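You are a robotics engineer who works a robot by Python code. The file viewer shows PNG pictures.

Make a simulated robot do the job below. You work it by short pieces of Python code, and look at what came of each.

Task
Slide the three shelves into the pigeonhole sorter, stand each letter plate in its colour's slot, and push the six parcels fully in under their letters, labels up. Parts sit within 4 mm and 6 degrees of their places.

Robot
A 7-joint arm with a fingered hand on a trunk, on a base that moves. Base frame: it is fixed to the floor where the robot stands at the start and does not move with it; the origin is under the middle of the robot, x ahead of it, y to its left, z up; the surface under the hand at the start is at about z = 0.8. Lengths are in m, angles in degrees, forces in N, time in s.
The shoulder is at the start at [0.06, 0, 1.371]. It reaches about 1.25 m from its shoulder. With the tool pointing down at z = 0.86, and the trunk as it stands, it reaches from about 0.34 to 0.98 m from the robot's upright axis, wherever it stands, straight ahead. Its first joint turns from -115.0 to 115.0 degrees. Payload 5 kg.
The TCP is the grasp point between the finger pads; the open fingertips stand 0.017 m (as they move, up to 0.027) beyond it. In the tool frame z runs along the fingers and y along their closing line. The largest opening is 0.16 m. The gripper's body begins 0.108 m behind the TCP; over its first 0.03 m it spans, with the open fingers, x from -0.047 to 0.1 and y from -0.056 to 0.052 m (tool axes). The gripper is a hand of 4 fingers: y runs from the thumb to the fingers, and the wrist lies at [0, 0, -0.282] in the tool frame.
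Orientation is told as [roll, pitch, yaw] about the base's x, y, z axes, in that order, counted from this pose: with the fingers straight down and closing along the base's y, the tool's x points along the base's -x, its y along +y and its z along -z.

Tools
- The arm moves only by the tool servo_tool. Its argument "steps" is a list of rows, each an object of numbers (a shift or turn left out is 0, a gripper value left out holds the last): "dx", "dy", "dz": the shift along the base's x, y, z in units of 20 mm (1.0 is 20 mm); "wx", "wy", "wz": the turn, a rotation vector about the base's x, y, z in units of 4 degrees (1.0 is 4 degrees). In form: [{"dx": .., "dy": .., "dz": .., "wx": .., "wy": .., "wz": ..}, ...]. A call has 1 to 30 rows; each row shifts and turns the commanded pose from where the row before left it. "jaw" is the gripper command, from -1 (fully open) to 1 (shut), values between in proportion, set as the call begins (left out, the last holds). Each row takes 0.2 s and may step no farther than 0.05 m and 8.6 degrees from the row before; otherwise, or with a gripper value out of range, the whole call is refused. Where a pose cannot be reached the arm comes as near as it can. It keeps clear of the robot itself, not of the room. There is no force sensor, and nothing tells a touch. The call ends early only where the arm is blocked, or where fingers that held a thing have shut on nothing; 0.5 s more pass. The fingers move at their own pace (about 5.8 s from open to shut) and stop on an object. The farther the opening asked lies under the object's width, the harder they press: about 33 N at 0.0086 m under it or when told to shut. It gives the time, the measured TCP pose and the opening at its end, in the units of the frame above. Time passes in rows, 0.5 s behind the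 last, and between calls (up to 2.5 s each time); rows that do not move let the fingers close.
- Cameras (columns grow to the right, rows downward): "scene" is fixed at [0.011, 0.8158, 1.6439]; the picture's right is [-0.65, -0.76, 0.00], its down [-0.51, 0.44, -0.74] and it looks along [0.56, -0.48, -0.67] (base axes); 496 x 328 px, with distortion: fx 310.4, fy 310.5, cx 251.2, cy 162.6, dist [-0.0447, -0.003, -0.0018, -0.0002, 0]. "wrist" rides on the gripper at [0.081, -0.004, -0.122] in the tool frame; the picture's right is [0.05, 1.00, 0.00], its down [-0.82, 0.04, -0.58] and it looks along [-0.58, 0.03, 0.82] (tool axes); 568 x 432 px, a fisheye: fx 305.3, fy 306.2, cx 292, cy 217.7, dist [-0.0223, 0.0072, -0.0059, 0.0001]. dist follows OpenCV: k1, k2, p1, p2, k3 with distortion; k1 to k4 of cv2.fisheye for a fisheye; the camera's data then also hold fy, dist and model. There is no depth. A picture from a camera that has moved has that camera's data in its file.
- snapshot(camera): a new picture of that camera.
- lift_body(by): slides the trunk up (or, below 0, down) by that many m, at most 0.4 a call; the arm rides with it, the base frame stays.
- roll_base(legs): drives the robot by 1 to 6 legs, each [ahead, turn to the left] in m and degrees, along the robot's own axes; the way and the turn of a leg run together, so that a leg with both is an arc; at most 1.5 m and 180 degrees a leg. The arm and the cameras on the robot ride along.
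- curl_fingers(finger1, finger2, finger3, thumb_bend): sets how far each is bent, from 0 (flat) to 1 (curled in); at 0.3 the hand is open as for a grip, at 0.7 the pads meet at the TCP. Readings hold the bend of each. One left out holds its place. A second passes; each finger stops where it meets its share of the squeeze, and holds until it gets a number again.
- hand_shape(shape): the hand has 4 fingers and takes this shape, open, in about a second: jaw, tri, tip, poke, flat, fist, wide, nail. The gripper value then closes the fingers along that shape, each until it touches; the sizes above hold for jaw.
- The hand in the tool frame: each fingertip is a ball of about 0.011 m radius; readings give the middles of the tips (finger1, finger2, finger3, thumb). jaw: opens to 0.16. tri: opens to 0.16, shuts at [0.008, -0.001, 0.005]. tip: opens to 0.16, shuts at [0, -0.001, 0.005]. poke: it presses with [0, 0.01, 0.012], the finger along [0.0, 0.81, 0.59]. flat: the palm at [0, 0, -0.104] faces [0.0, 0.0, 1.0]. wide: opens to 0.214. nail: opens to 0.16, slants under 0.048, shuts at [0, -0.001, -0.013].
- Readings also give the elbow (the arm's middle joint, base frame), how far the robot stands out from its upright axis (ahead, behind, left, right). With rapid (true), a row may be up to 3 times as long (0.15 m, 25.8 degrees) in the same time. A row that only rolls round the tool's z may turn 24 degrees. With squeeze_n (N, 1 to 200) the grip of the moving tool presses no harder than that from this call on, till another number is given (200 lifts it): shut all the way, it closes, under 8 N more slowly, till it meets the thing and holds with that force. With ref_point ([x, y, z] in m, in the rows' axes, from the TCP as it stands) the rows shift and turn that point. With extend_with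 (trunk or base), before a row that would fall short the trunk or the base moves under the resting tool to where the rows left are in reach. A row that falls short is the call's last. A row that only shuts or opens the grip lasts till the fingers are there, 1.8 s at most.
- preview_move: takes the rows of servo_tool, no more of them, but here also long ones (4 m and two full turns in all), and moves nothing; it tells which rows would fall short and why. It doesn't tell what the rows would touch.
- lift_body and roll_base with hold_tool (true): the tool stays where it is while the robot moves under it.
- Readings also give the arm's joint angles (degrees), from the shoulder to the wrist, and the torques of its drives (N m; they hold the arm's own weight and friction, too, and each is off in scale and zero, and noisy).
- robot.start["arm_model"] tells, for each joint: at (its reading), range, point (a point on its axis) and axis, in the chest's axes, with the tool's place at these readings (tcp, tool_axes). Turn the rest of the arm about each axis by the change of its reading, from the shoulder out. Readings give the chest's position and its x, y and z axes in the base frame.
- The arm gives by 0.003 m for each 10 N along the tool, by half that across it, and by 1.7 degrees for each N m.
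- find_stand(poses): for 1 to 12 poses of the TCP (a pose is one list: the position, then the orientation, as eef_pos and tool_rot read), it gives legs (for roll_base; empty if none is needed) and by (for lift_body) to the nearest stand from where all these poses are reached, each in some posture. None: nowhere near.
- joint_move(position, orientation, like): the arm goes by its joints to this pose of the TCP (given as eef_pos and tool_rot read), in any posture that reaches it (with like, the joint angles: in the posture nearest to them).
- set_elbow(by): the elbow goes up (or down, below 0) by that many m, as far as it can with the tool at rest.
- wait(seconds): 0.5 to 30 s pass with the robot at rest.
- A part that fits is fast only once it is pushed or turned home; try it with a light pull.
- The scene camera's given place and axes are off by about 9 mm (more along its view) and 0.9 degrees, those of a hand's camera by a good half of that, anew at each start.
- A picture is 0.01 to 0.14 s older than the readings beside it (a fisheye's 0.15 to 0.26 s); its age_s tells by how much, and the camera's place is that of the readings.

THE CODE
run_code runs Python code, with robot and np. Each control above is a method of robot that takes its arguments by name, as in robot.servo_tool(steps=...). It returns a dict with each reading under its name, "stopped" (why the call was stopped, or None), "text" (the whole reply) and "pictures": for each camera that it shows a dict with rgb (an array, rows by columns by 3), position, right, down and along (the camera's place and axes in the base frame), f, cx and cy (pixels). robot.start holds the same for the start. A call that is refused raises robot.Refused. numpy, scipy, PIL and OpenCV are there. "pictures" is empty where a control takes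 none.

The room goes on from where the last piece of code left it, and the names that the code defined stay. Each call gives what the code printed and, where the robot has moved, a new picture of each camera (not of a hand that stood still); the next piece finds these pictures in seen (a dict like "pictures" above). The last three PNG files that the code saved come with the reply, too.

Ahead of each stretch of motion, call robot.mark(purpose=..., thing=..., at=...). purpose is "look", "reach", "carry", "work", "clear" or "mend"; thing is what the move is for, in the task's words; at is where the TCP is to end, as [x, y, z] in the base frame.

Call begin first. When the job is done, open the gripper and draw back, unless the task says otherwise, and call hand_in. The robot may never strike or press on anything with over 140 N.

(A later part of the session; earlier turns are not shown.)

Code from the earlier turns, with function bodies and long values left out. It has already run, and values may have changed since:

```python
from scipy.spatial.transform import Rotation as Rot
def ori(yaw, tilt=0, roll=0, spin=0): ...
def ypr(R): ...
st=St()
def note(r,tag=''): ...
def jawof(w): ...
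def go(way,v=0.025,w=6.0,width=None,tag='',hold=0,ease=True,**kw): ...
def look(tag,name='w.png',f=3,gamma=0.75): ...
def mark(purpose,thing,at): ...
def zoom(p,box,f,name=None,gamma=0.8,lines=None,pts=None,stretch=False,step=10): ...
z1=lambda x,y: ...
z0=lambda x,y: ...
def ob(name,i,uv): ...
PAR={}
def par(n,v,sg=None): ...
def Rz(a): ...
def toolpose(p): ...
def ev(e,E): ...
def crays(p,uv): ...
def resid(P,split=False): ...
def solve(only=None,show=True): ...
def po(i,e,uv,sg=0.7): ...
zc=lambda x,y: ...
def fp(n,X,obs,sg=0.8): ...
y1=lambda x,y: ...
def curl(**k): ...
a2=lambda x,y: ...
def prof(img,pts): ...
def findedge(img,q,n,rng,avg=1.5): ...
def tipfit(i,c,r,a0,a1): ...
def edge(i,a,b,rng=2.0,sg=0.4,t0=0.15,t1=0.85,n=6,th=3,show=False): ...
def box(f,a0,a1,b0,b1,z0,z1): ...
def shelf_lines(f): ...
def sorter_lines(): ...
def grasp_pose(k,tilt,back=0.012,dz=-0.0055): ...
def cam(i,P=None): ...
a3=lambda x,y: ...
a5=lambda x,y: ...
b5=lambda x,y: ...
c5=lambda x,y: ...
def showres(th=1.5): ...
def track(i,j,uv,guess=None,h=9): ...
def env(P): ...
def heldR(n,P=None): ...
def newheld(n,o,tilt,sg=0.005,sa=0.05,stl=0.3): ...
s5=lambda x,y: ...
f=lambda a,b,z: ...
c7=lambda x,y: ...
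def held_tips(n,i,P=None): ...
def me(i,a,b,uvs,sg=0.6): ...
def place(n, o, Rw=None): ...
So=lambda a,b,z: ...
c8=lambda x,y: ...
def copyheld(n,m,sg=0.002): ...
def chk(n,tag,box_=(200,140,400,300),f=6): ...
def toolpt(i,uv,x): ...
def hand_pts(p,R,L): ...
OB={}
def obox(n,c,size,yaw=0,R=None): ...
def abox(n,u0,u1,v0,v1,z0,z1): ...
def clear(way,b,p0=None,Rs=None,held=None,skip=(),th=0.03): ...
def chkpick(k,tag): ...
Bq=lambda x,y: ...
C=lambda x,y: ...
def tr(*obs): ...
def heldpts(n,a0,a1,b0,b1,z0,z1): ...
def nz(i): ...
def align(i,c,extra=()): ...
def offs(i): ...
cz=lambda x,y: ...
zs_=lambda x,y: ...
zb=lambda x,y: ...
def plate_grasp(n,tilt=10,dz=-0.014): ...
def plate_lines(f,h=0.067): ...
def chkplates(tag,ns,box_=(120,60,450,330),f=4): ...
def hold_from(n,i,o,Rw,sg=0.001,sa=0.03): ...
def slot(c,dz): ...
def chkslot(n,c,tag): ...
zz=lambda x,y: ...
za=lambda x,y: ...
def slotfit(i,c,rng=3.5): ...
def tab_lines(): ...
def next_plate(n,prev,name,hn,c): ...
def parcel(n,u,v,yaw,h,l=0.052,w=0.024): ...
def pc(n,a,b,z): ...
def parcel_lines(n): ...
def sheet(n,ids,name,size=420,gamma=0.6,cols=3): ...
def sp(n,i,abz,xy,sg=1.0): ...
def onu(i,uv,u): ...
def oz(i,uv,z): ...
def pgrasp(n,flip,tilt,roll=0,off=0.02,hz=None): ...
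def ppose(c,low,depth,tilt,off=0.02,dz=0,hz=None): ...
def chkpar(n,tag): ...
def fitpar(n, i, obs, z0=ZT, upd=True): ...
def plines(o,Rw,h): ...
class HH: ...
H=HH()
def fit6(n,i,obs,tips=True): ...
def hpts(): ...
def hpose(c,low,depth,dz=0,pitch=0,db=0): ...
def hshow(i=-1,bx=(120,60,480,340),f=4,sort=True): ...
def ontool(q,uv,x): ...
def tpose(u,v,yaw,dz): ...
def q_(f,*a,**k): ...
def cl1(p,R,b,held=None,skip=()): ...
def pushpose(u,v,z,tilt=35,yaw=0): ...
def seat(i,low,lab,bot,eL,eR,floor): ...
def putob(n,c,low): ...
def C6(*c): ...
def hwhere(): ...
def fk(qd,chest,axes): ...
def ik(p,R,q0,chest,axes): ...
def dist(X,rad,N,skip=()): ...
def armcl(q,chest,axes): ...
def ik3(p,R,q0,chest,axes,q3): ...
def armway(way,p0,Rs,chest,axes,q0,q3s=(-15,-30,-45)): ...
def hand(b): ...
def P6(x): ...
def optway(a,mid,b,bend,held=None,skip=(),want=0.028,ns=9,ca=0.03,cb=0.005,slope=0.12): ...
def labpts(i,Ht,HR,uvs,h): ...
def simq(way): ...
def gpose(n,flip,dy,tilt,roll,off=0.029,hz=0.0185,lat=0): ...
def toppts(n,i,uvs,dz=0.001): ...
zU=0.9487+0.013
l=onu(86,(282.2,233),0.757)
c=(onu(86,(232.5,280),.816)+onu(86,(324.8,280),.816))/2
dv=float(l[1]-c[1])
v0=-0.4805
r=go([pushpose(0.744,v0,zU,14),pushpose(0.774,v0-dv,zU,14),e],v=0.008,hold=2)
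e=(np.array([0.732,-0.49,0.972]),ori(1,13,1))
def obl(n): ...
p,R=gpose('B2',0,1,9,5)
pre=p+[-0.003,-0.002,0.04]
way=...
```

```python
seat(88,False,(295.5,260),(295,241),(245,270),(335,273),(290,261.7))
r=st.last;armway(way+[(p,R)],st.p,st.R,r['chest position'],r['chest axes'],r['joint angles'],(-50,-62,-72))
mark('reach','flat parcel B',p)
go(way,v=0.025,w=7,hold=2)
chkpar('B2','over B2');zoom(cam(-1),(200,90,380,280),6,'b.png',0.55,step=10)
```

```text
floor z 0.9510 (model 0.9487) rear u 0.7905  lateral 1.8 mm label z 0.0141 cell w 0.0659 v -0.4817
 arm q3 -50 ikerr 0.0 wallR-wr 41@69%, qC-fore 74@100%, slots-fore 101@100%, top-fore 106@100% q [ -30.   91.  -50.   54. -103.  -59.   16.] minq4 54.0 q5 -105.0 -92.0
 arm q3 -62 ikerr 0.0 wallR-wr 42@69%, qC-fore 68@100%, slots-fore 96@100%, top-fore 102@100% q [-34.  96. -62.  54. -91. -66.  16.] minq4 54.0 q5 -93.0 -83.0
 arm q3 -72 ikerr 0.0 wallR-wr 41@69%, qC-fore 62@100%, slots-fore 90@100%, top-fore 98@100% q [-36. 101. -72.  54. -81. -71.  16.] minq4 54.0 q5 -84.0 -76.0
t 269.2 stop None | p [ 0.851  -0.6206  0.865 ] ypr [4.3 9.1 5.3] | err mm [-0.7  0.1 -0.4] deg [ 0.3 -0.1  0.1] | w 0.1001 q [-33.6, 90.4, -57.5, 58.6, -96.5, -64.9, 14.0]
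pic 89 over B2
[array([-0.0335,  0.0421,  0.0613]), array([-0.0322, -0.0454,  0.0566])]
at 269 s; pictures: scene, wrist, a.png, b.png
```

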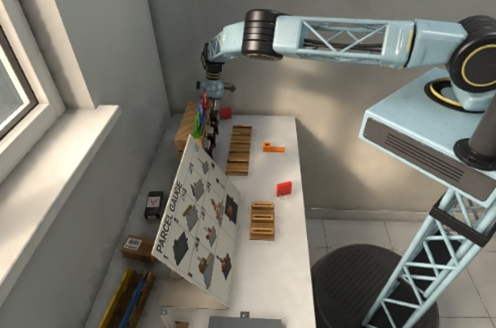

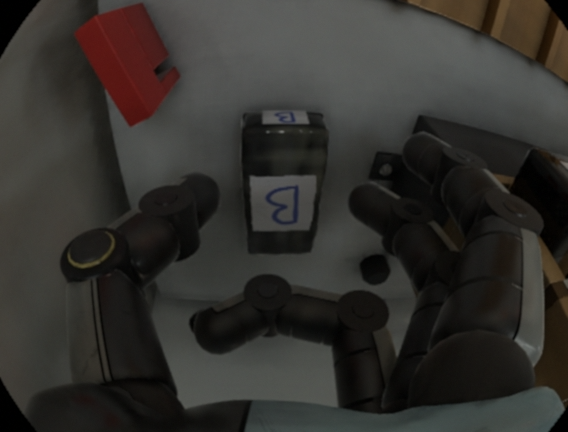

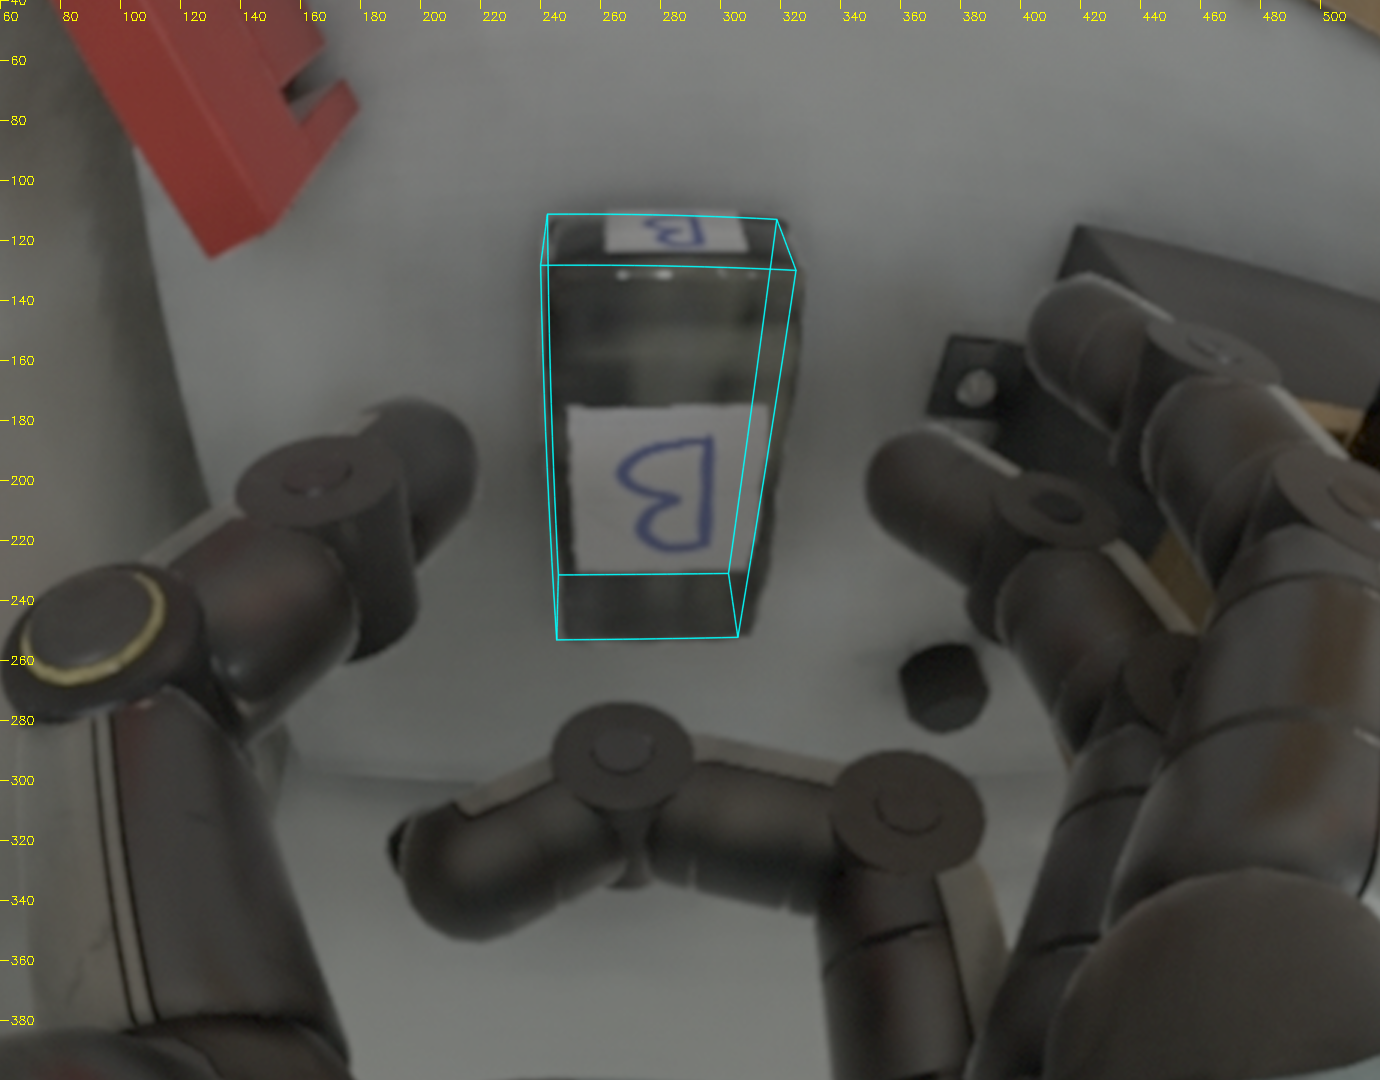

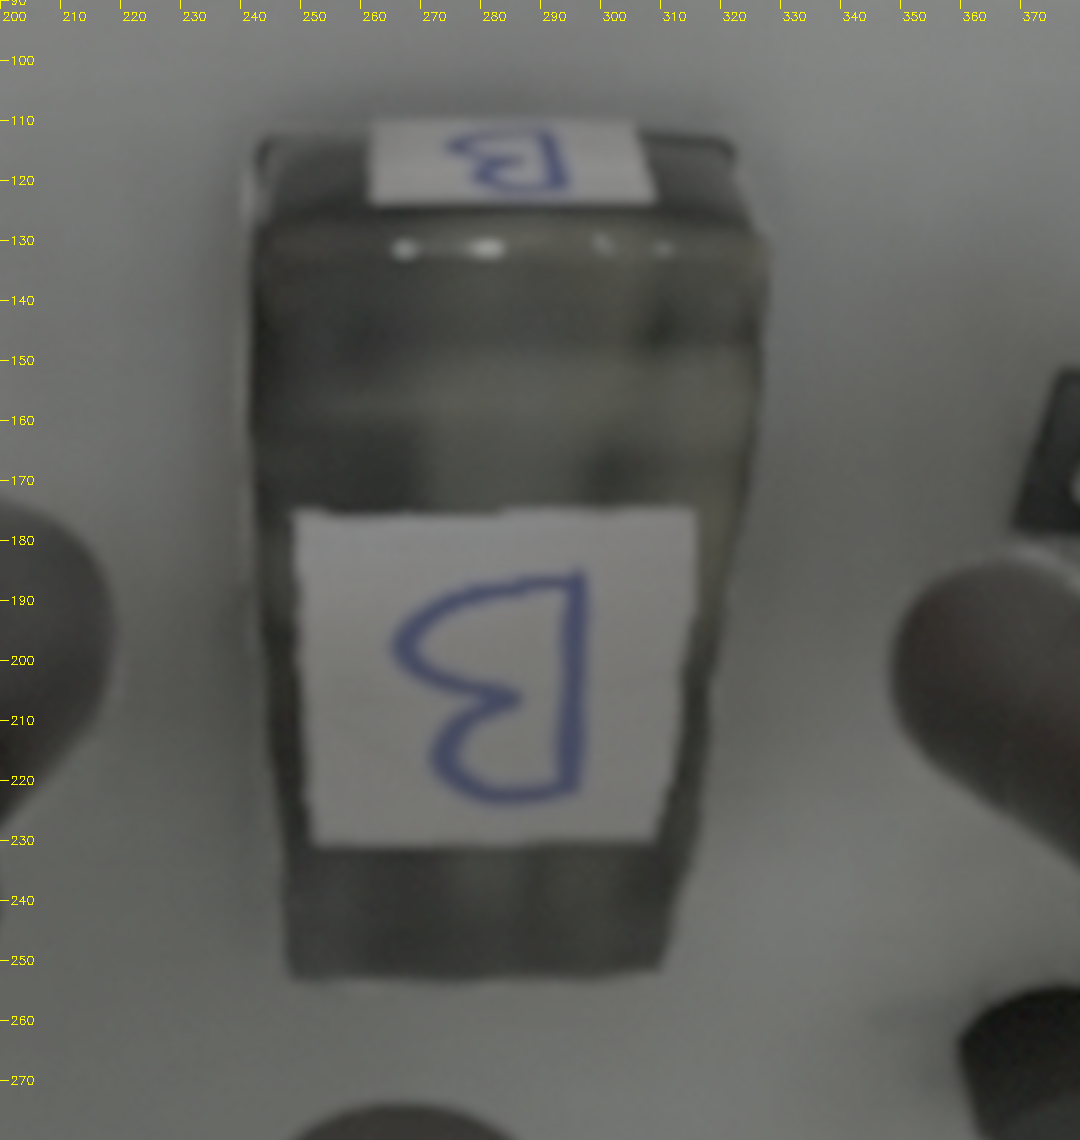

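```python
PAR['B2_h']=0.025;PAR['A2_h']=0.025
fitpar('B2',89,C6((243,111.5),(322,112.5),(241,128),(328.5,129.5),(247.5,253.5),(310.5,252)))
TP=toppts('B2',89,[(249,175),(316,174.7),(252,231),(309,230)])
p,R=gpose('B2',0,1,9,5,off=0.027,hz=0.0182)
if clear([(p,R)],[.42,.535,1,.545],skip=('table',))>0.005:
    go([(p,R)],v=0.011,w=3)
    curl(finger2=0.72,thumb_bend=0.58)
    r=robot.wait(seconds=0.5);note(r,'wait');print(r['fingertips'],r['bend'])
    chkpar('B2','gripped B2');zoom(cam(-1),(120,60,480,340),4,'b.png',0.55,step=20)
```

```text
B2 [ 0.8838 -0.6146] yaw 3.9 dz -0.0008 res 1.0
[[-0.43, -0.85, 1.0], [-0.43, 0.83, 1.0], [0.48, -0.83, 1.0], [0.48, 0.85, 1.0]]
clear: B2-th.3.0 6@100%, plinth-f1.2.0 8@100%, div0-f1.2.0 11@14%, brkR-f2.nail 16@100%, red2-th.1.0 25@100%, shelves-f1.1.0 29@0%
t 270.7 stop None | p [ 0.856  -0.618   0.8242] ypr [4.7 9.1 5.3] | err mm [-0.  -0.9 -0.9] deg [ 0.3 -0.1 -0.2] | w 0.1001 q [-32.2, 93.9, -56.6, 54.1, -96.1, -63.2, 15.4]
t 272.0 stop None | p [ 0.8554 -0.619   0.8243] ypr [4.7 9.1 5.3] | err mm [-0.6 -1.9 -0.8] deg [ 0.3 -0.1 -0.2] | w 0.0945 q [-32.2, 93.8, -56.6, 54.2, -96.0, -63.2, 15.3]
  tips [[0.0303, 0.0663, 0.0068], [0.0003, 0.0342, 0.0091], [-0.0299, -0.0252, -0.0532], [-0.0003, -0.0386, 0.0043]] bend [0.42, 0.58, 1.0, 0.57]
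t 272.5 stop None | p [ 0.8554 -0.6188  0.8244] ypr [4.7 9.1 5.3] | err mm [-0.6 -1.8 -0.7] deg [ 0.3 -0.1 -0.2] | w 0.0938 q [-32.2, 93.8, -56.6, 54.2, -96.1, -63.2, 15.3]
[[0.0303, 0.0663, 0.0068], [-0.0001, 0.0348, 0.009], [-0.0299, -0.0252, -0.0532], [-0.0003, -0.0369, 0.0043]] [0.42, 0.57, 1.0, 0.58]
pic 90 gripped B2
[array([-0.0271,  0.0343,  0.0186]), array([-0.0265, -0.0375,  0.0166])]
at 273 s; pictures: scene, wrist, a.png, b.png
```

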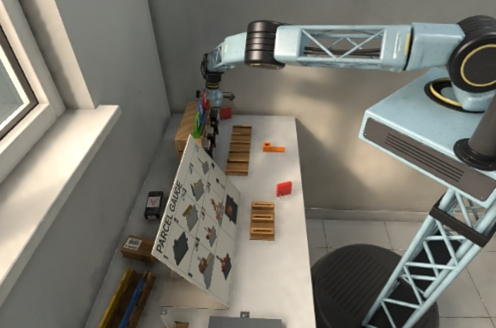

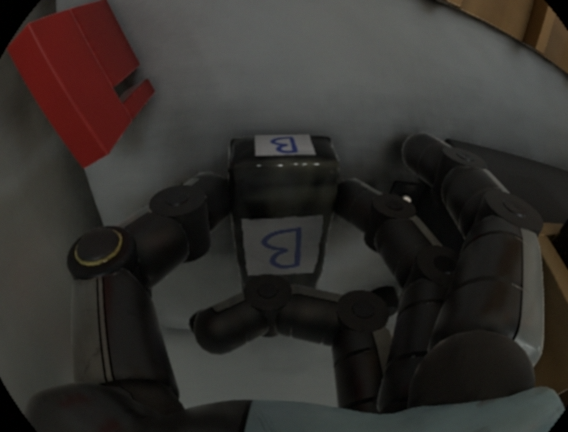

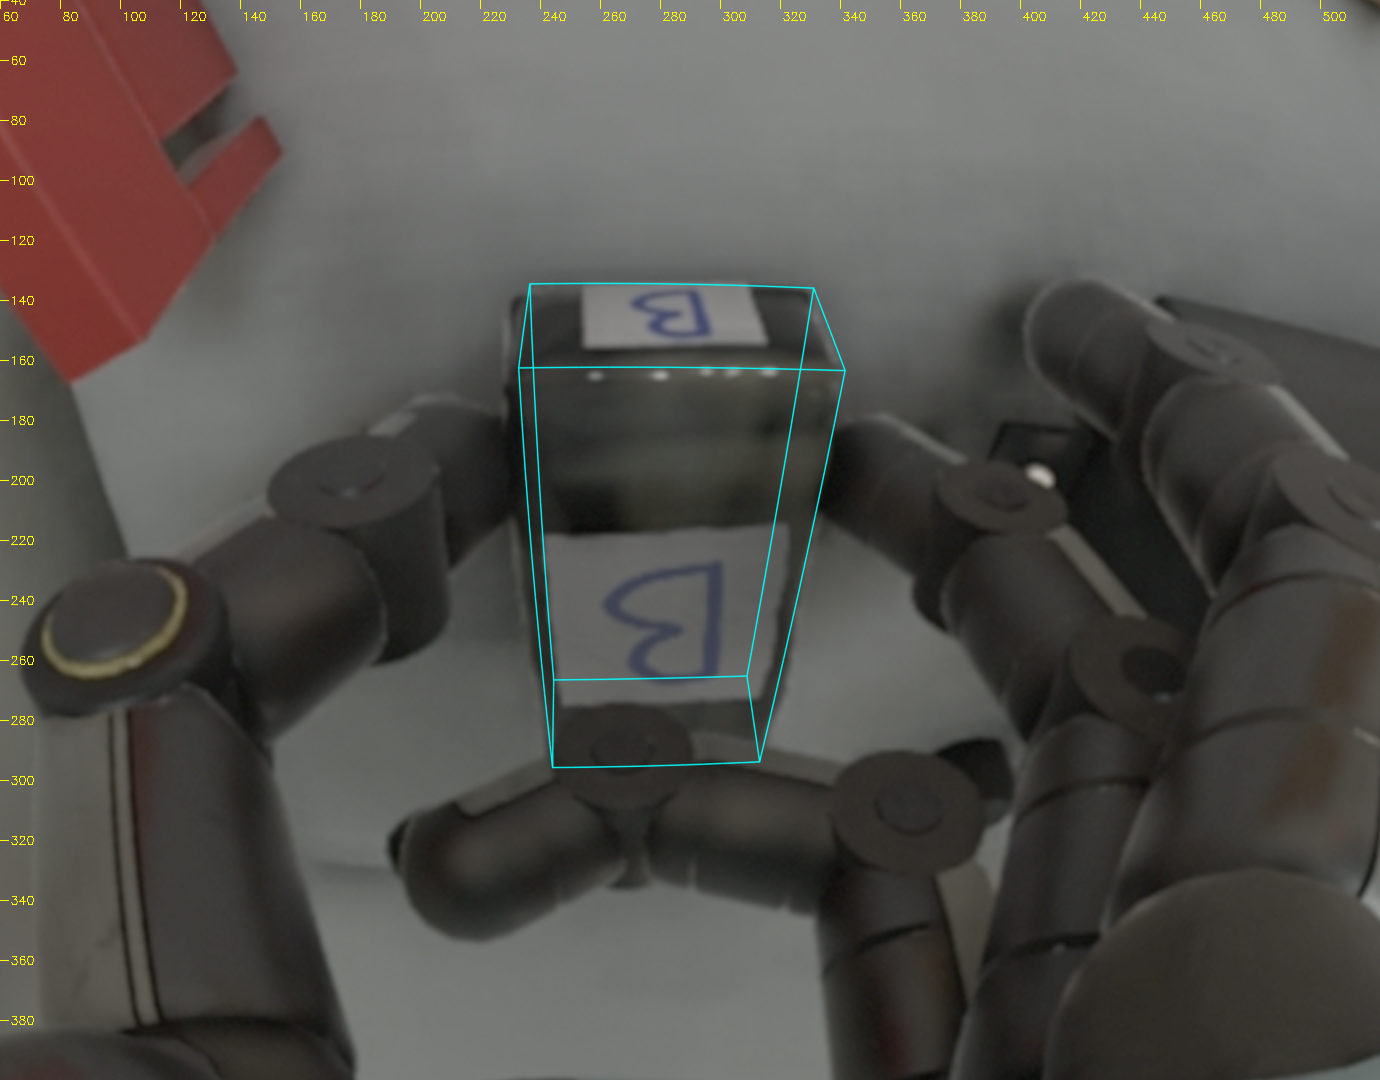

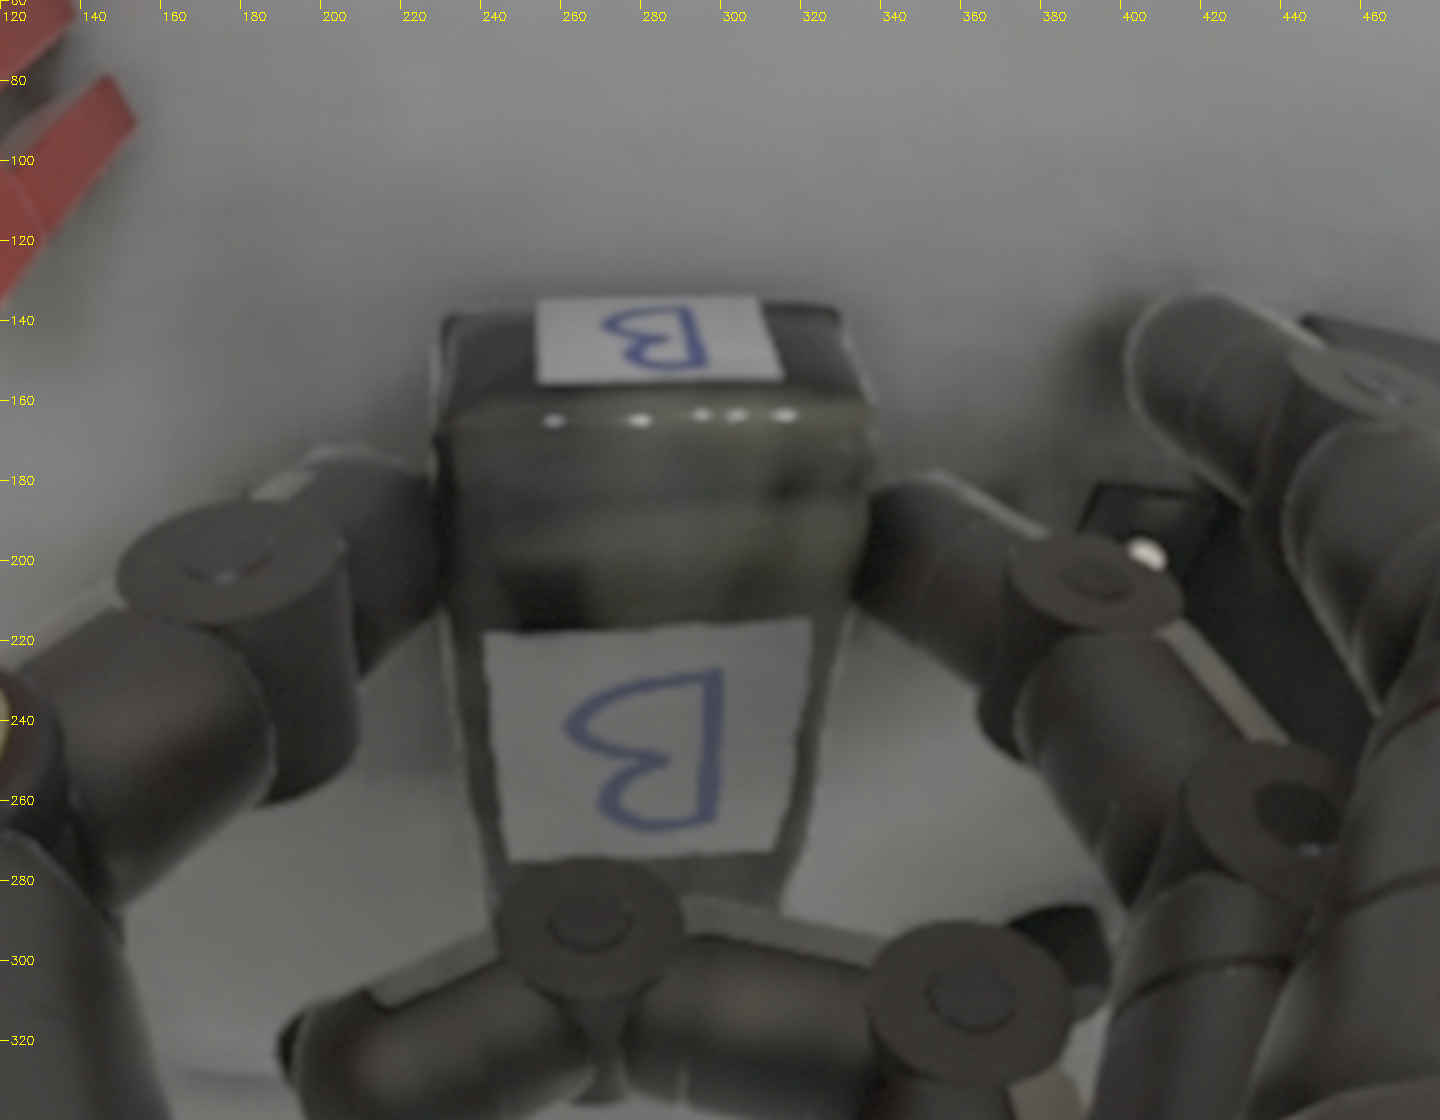

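```python
fit6('B2',90,C6((230.5,137.5),(329,135.5),(227.5,163),(339.5,161.5))+list(zip(TP,[(241,218),(323,214.5),(247,275.5),(313,272.5)])))
OB.pop('B2',None)
mark('carry','flat parcel B',hpose(0,False,0.045,0.002)[0])
r=go([(st.p+[-0.004,-0.004,0.035],None)],v=0.012,hold=1);print(r['fingertips'],r['bend'])
look('lifted B2',None);hshow(sort=False)
```

```text
B2 o [ 0.8835 -0.6159  0.8035] yaw,pitch(down+),roll [ 4.8 -1.2 -1.3] res 1.3 tips [array([-0.0258,  0.0356,  0.0174]), array([-0.0264, -0.0362,  0.0138])]
t 273.8 stop None | p [ 0.8544 -0.6209  0.8608] ypr [4.7 9.1 5.3] | err mm [2.4 0.2 0.7] deg [ 0.3 -0.1 -0.2] | w 0.0933 q [-33.4, 91.3, -58.2, 57.5, -95.9, -65.2, 14.1]
[[0.0303, 0.0663, 0.0068], [-0.0001, 0.0348, 0.009], [-0.0299, -0.0252, -0.0532], [-0.0003, -0.0369, 0.0043]] [0.42, 0.57, 1.0, 0.58]
pic 91 lifted B2
at 274 s; pictures: scene, wrist, a.png, b.png
```

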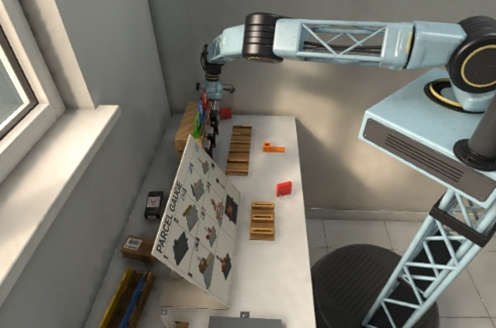

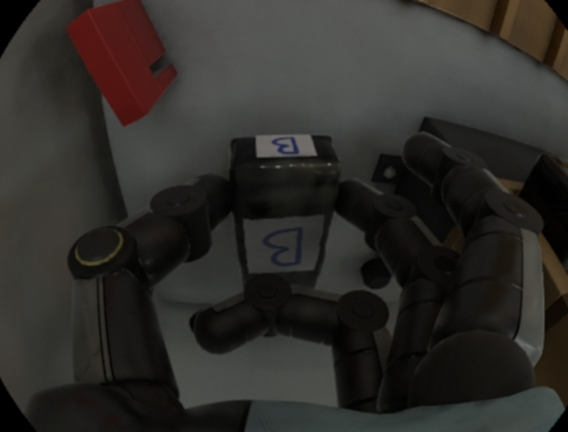

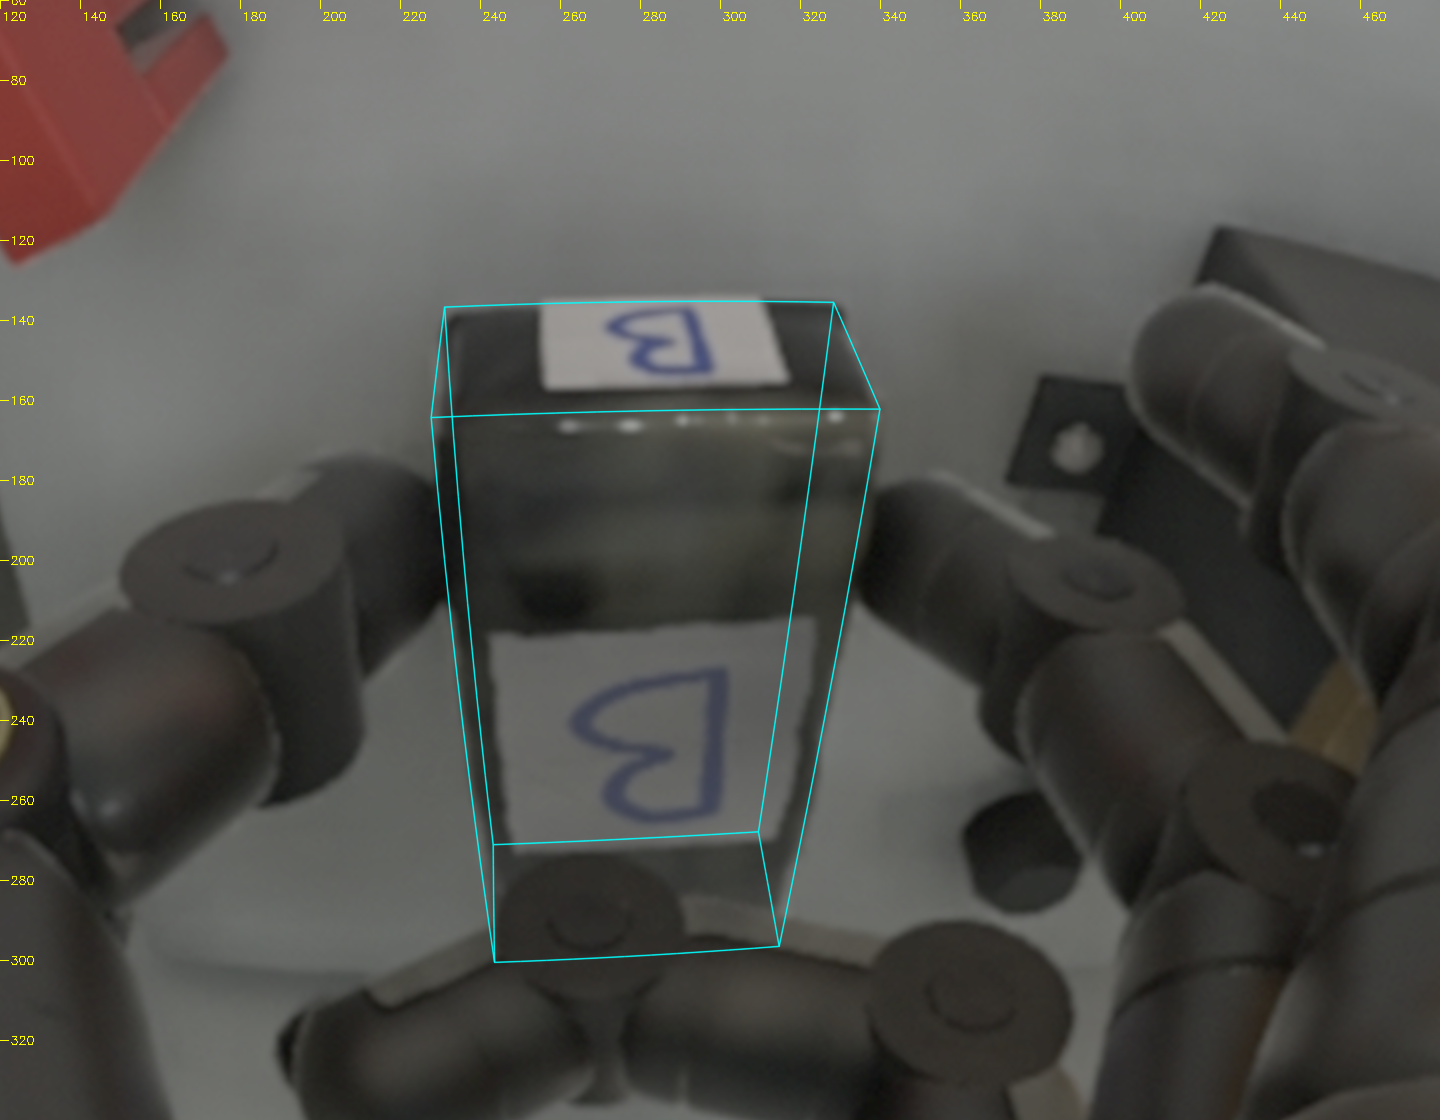

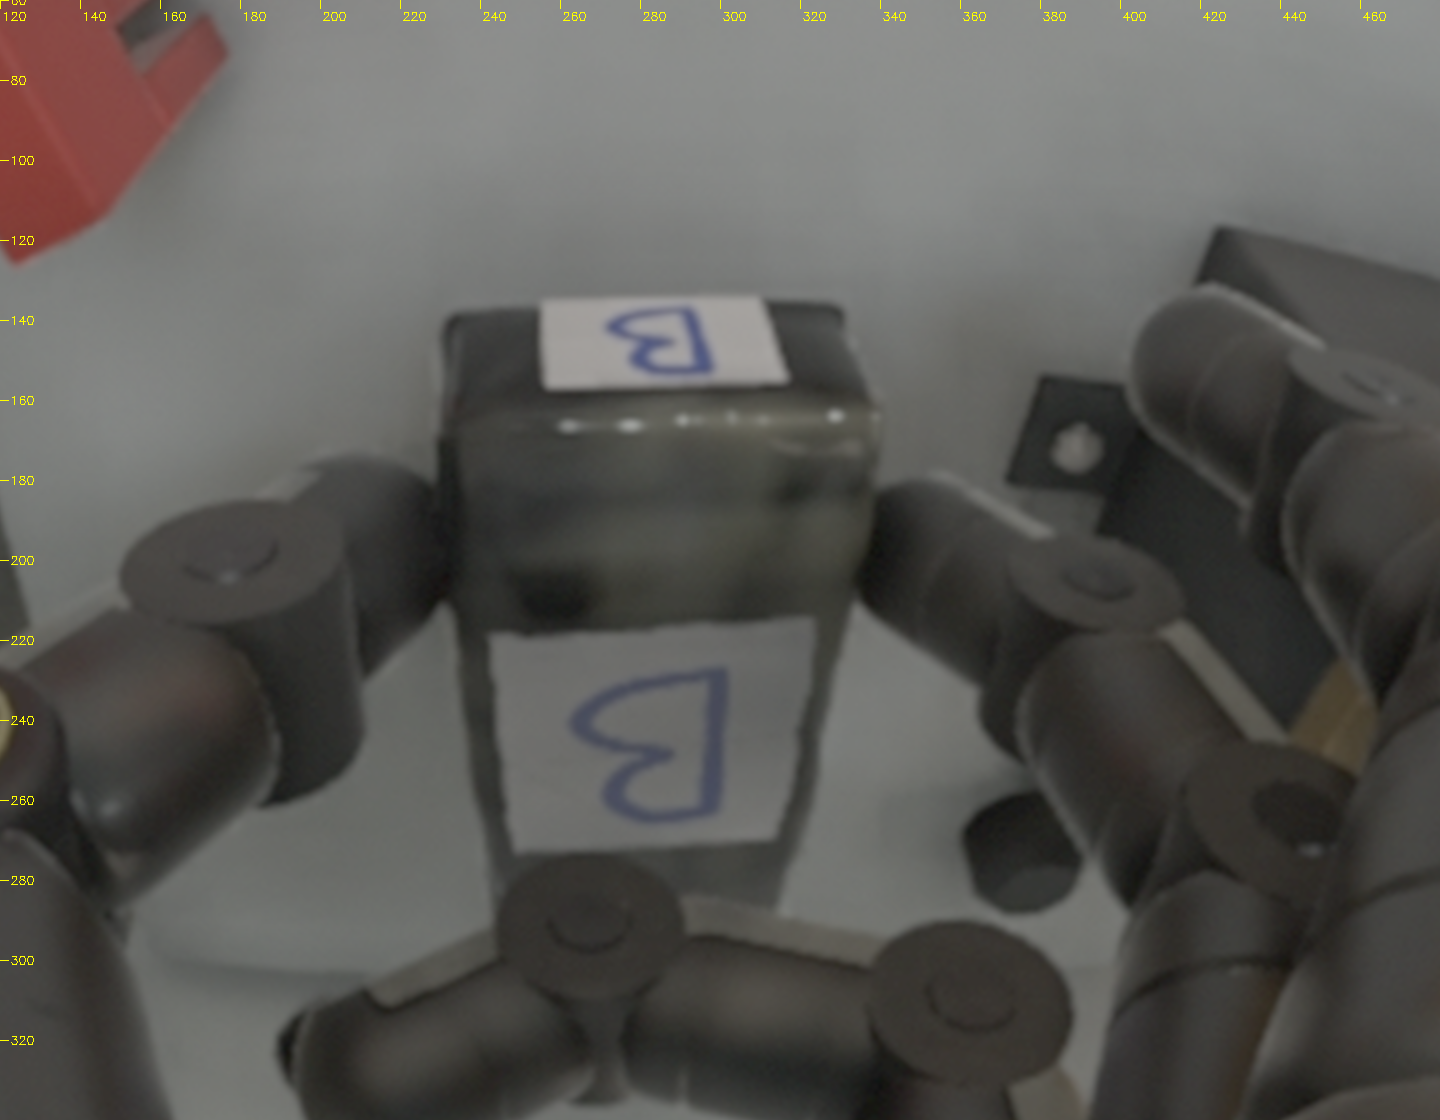

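```python
fit6('B2',91,C6((231,137.5),(330.5,135),(229,164.5),(341,161.8))+list(zip(TP,[(242.3,218.3),(324,214),(248.3,273.3),(314,269.5)])))
def debias(dz,pitch,roll):
    H.t=H.t+H.R@[0.8*dz,0,-dz];H.R=H.R@Rot.from_euler('YX',[pitch,roll],degrees=True).as_matrix()
debias(0.0015,0.8,0.5)
a=hpose(0,False,-0.022,0.0065,db=0.0012)
way=[P6([0.835,-0.63,0.90,4,9.5,5.5]),P6([0.765,-0.63,0.945,3,10,6]),P6([0.695,-0.57,0.975,2,10,6]),P6([0.68,-0.46,0.98,1,10,6]),(a[0]+[-0.022,-0.012,0.001],a[1]),a]
print(a[0],ypr(a[1]));clear(way[1:-1],[.42,.57,1,.58],p0=way[0][0],Rs=way[0][1],held=hpts())
if clear(way,[.42,.57,1,.58],held=hpts())>0.007:
    r=go(way,v=0.03,w=8,hold=2);print(r['fingertips'],r['bend'],r['joint torques'])
    look('B2 at cell',None);hshow(bx=(120,120,480,400));hwhere()
```

```text
B2 o [ 0.8808 -0.618   0.8383] yaw,pitch(down+),roll [ 4.9  0.6 -1.9] res 1.5 tips [array([-0.0256,  0.0349,  0.018 ]), array([-0.0264, -0.0368,  0.0137])]
[ 0.7117 -0.4003  0.9788] [-0.0213 10.6058  6.6313]
clear: C1-held 18@63%, red2-th.nail 25@3%, div0-f1.2.0 26@0%, plinth-f1.nail 27@0%, wallR-wrist 27@22%, tab2-held 28@100%, tab3-held 29@64%
clear: tab2-held 8@100%, plinth-f1.2.0 12@0%, div0-f1.2.0 13@0%, C1-held 18@63%, shelves-held 22@100%, top-held 23@100%, div2-held 23@100%, div1-held 24@100%, red2-th.nail 25@13%, wallR-wrist 27@30%, tab3-held 29@63%
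t 277.8 stop None | p [ 0.7136 -0.4033  0.9784] ypr [ 0.  10.8  6.5] | err mm [ 1.8 -2.9 -0.4] deg [-0.1 -0.2  0. ] | w 0.0931 q [-60.0, 69.8, -57.6, 110.5, -87.9, -60.3, -3.8]
[[0.0303, 0.0663, 0.0068], [-0.0001, 0.0348, 0.009], [-0.0299, -0.0252, -0.0532], [-0.0003, -0.0369, 0.0043]] [0.42, 0.57, 1.0, 0.58] [0.01, -48.14, -15.28, -3.28, 0.25, -0.66, 0.14]
pic 92 B2 at cell
parcel [ 0.7423 -0.4023  0.9555] [-0.     -0.1373 -0.1358] tips [array([ 0.7152, -0.3672,  0.9742]), array([ 0.7145, -0.439 ,  0.9707])]
at 278 s; pictures: scene, wrist, a.png, b.png
```

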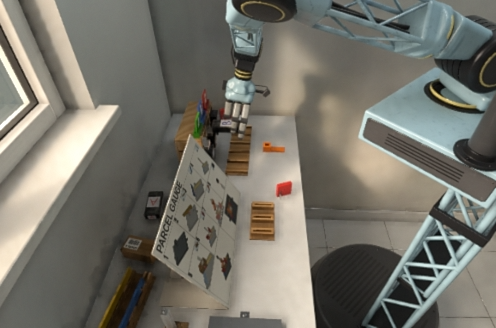

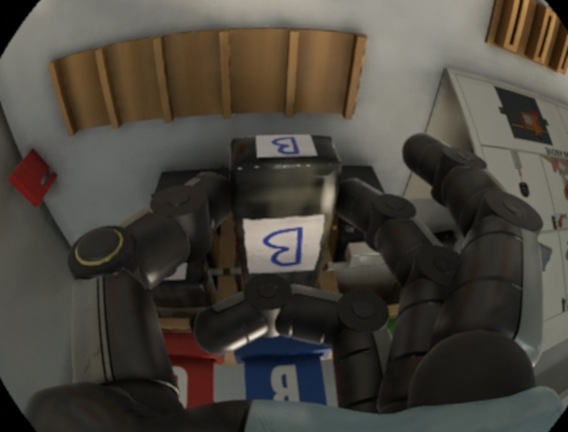

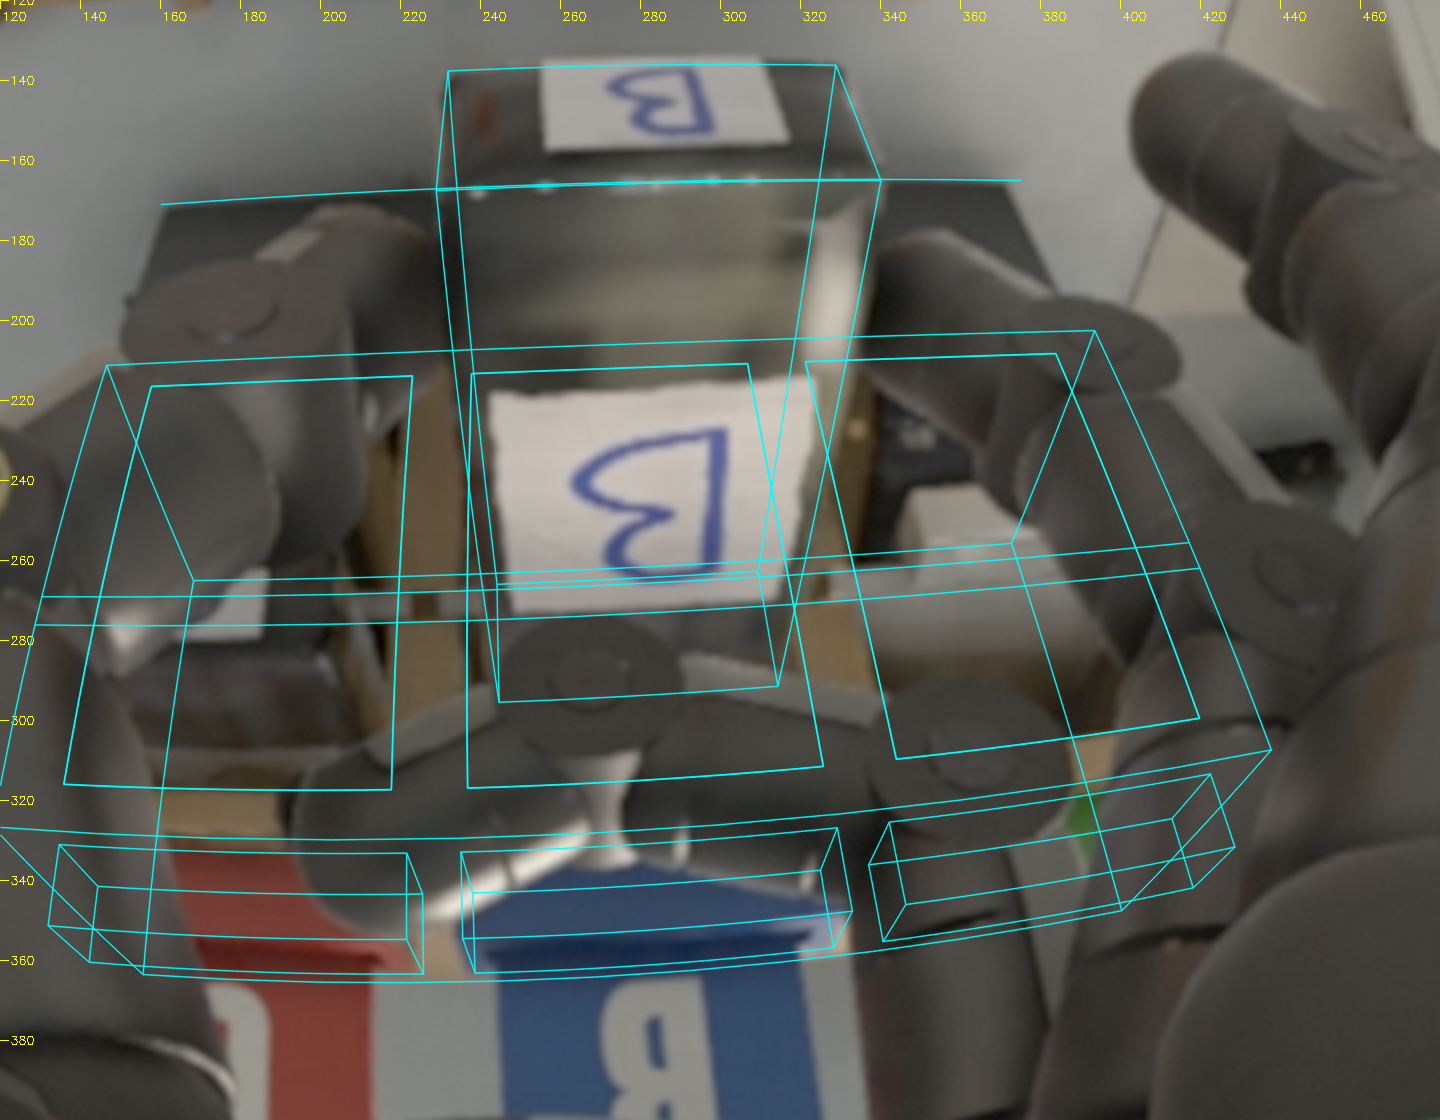

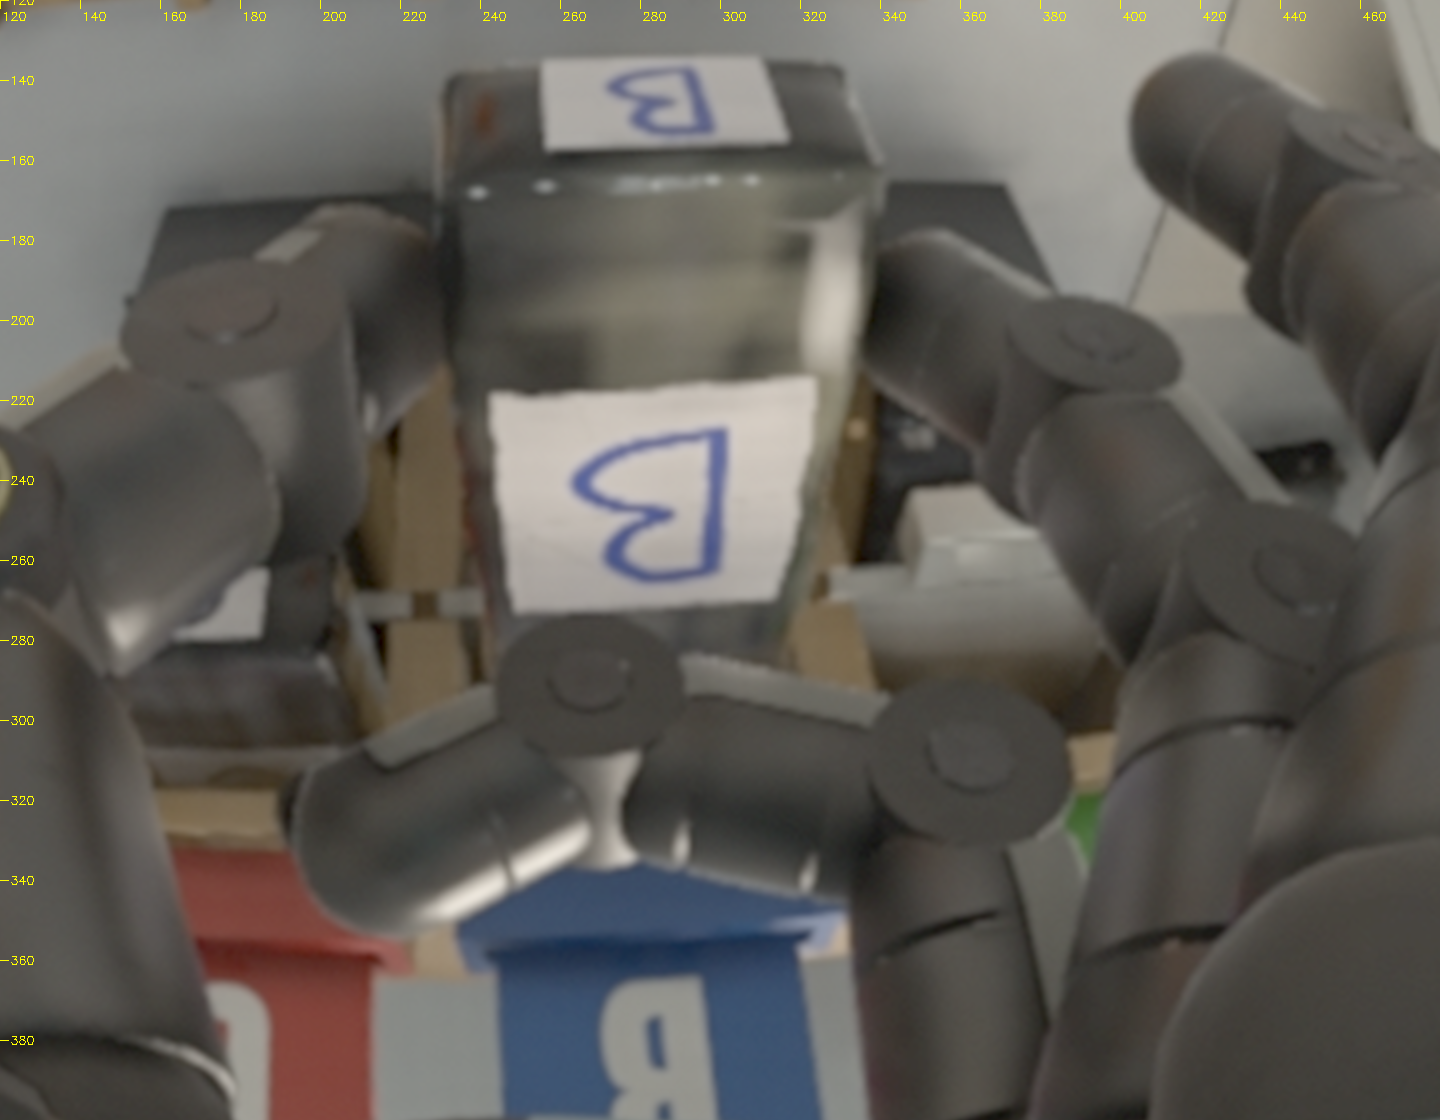

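```python
db=0.0012
b0=hpose(0,False,-0.008,0.006,db=db);b1=hpose(0,False,0.041,0.0035,db=db);b2=hpose(0,False,0.044,0.0,db=db)
m=clear([b0,b1,b2],[.42,.57,1,.58],th=0.015);clear([b2],[.42,.535,1,.55],p0=b1[0],Rs=b1[1],th=0.015)
if m>0.002:
    r=go([b0,b1],v=0.012);print(r['fingertips'],r['bend'],r['joint torques'])
    r=go([b2],v=0.003,hold=1,squeeze_n=9);print(r['fingertips'],r['bend'],r['joint torques'])
    look('B2 part in',None);hshow(bx=(100,100,460,380));hwhere()
```

```text
clear: C1-th.2.2 7@100%, top-f3.2.0 10@100%, slots-f3.2.0 11@100%
clear: C1-th.2.5 3@100%, top-f3.2.0 10@100%, slots-f3.2.0 11@100%
t 279.5 stop None | p [ 0.7744 -0.4018  0.9744] ypr [-0.1 10.7  6.6] | err mm [-0.3 -1.4 -1.4] deg [-0.  -0.1 -0. ] | w 0.0931 q [-59.3, 71.6, -56.9, 101.9, -90.7, -60.2, 4.4]
[[0.0303, 0.0663, 0.0068], [-0.0001, 0.0348, 0.009], [-0.0299, -0.0252, -0.0532], [-0.0003, -0.0369, 0.0043]] [0.42, 0.57, 1.0, 0.58] [0.89, -51.6, -15.92, -4.01, 0.22, -0.56, 0.2]
t 280.8 stop None | p [ 0.775  -0.4016  0.9737] ypr [-0.2 10.8  6.4] | err mm [-2.7 -1.3  1.4] deg [-0.2 -0.2 -0.2] | w 0.0981 q [-59.3, 71.8, -56.8, 101.7, -90.6, -60.0, 4.6]
[[0.0303, 0.0663, 0.0068], [0.0001, 0.0315, 0.0077], [-0.0299, -0.0252, -0.0532], [-0.0001, -0.0418, 0.0049]] [0.42, 0.59, 1.0, 0.56] [0.93, -50.33, -16.33, -3.78, 0.27, -0.56, 0.3]
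pic 93 B2 part in
parcel [ 0.8047 -0.4012  0.9505] [-0.0262 -0.1426 -0.2425] tips [array([ 0.7772, -0.3694,  0.9699]), array([ 0.7768, -0.4425,  0.9646])]
at 281 s; pictures: scene, wrist, a.png, b.png
```

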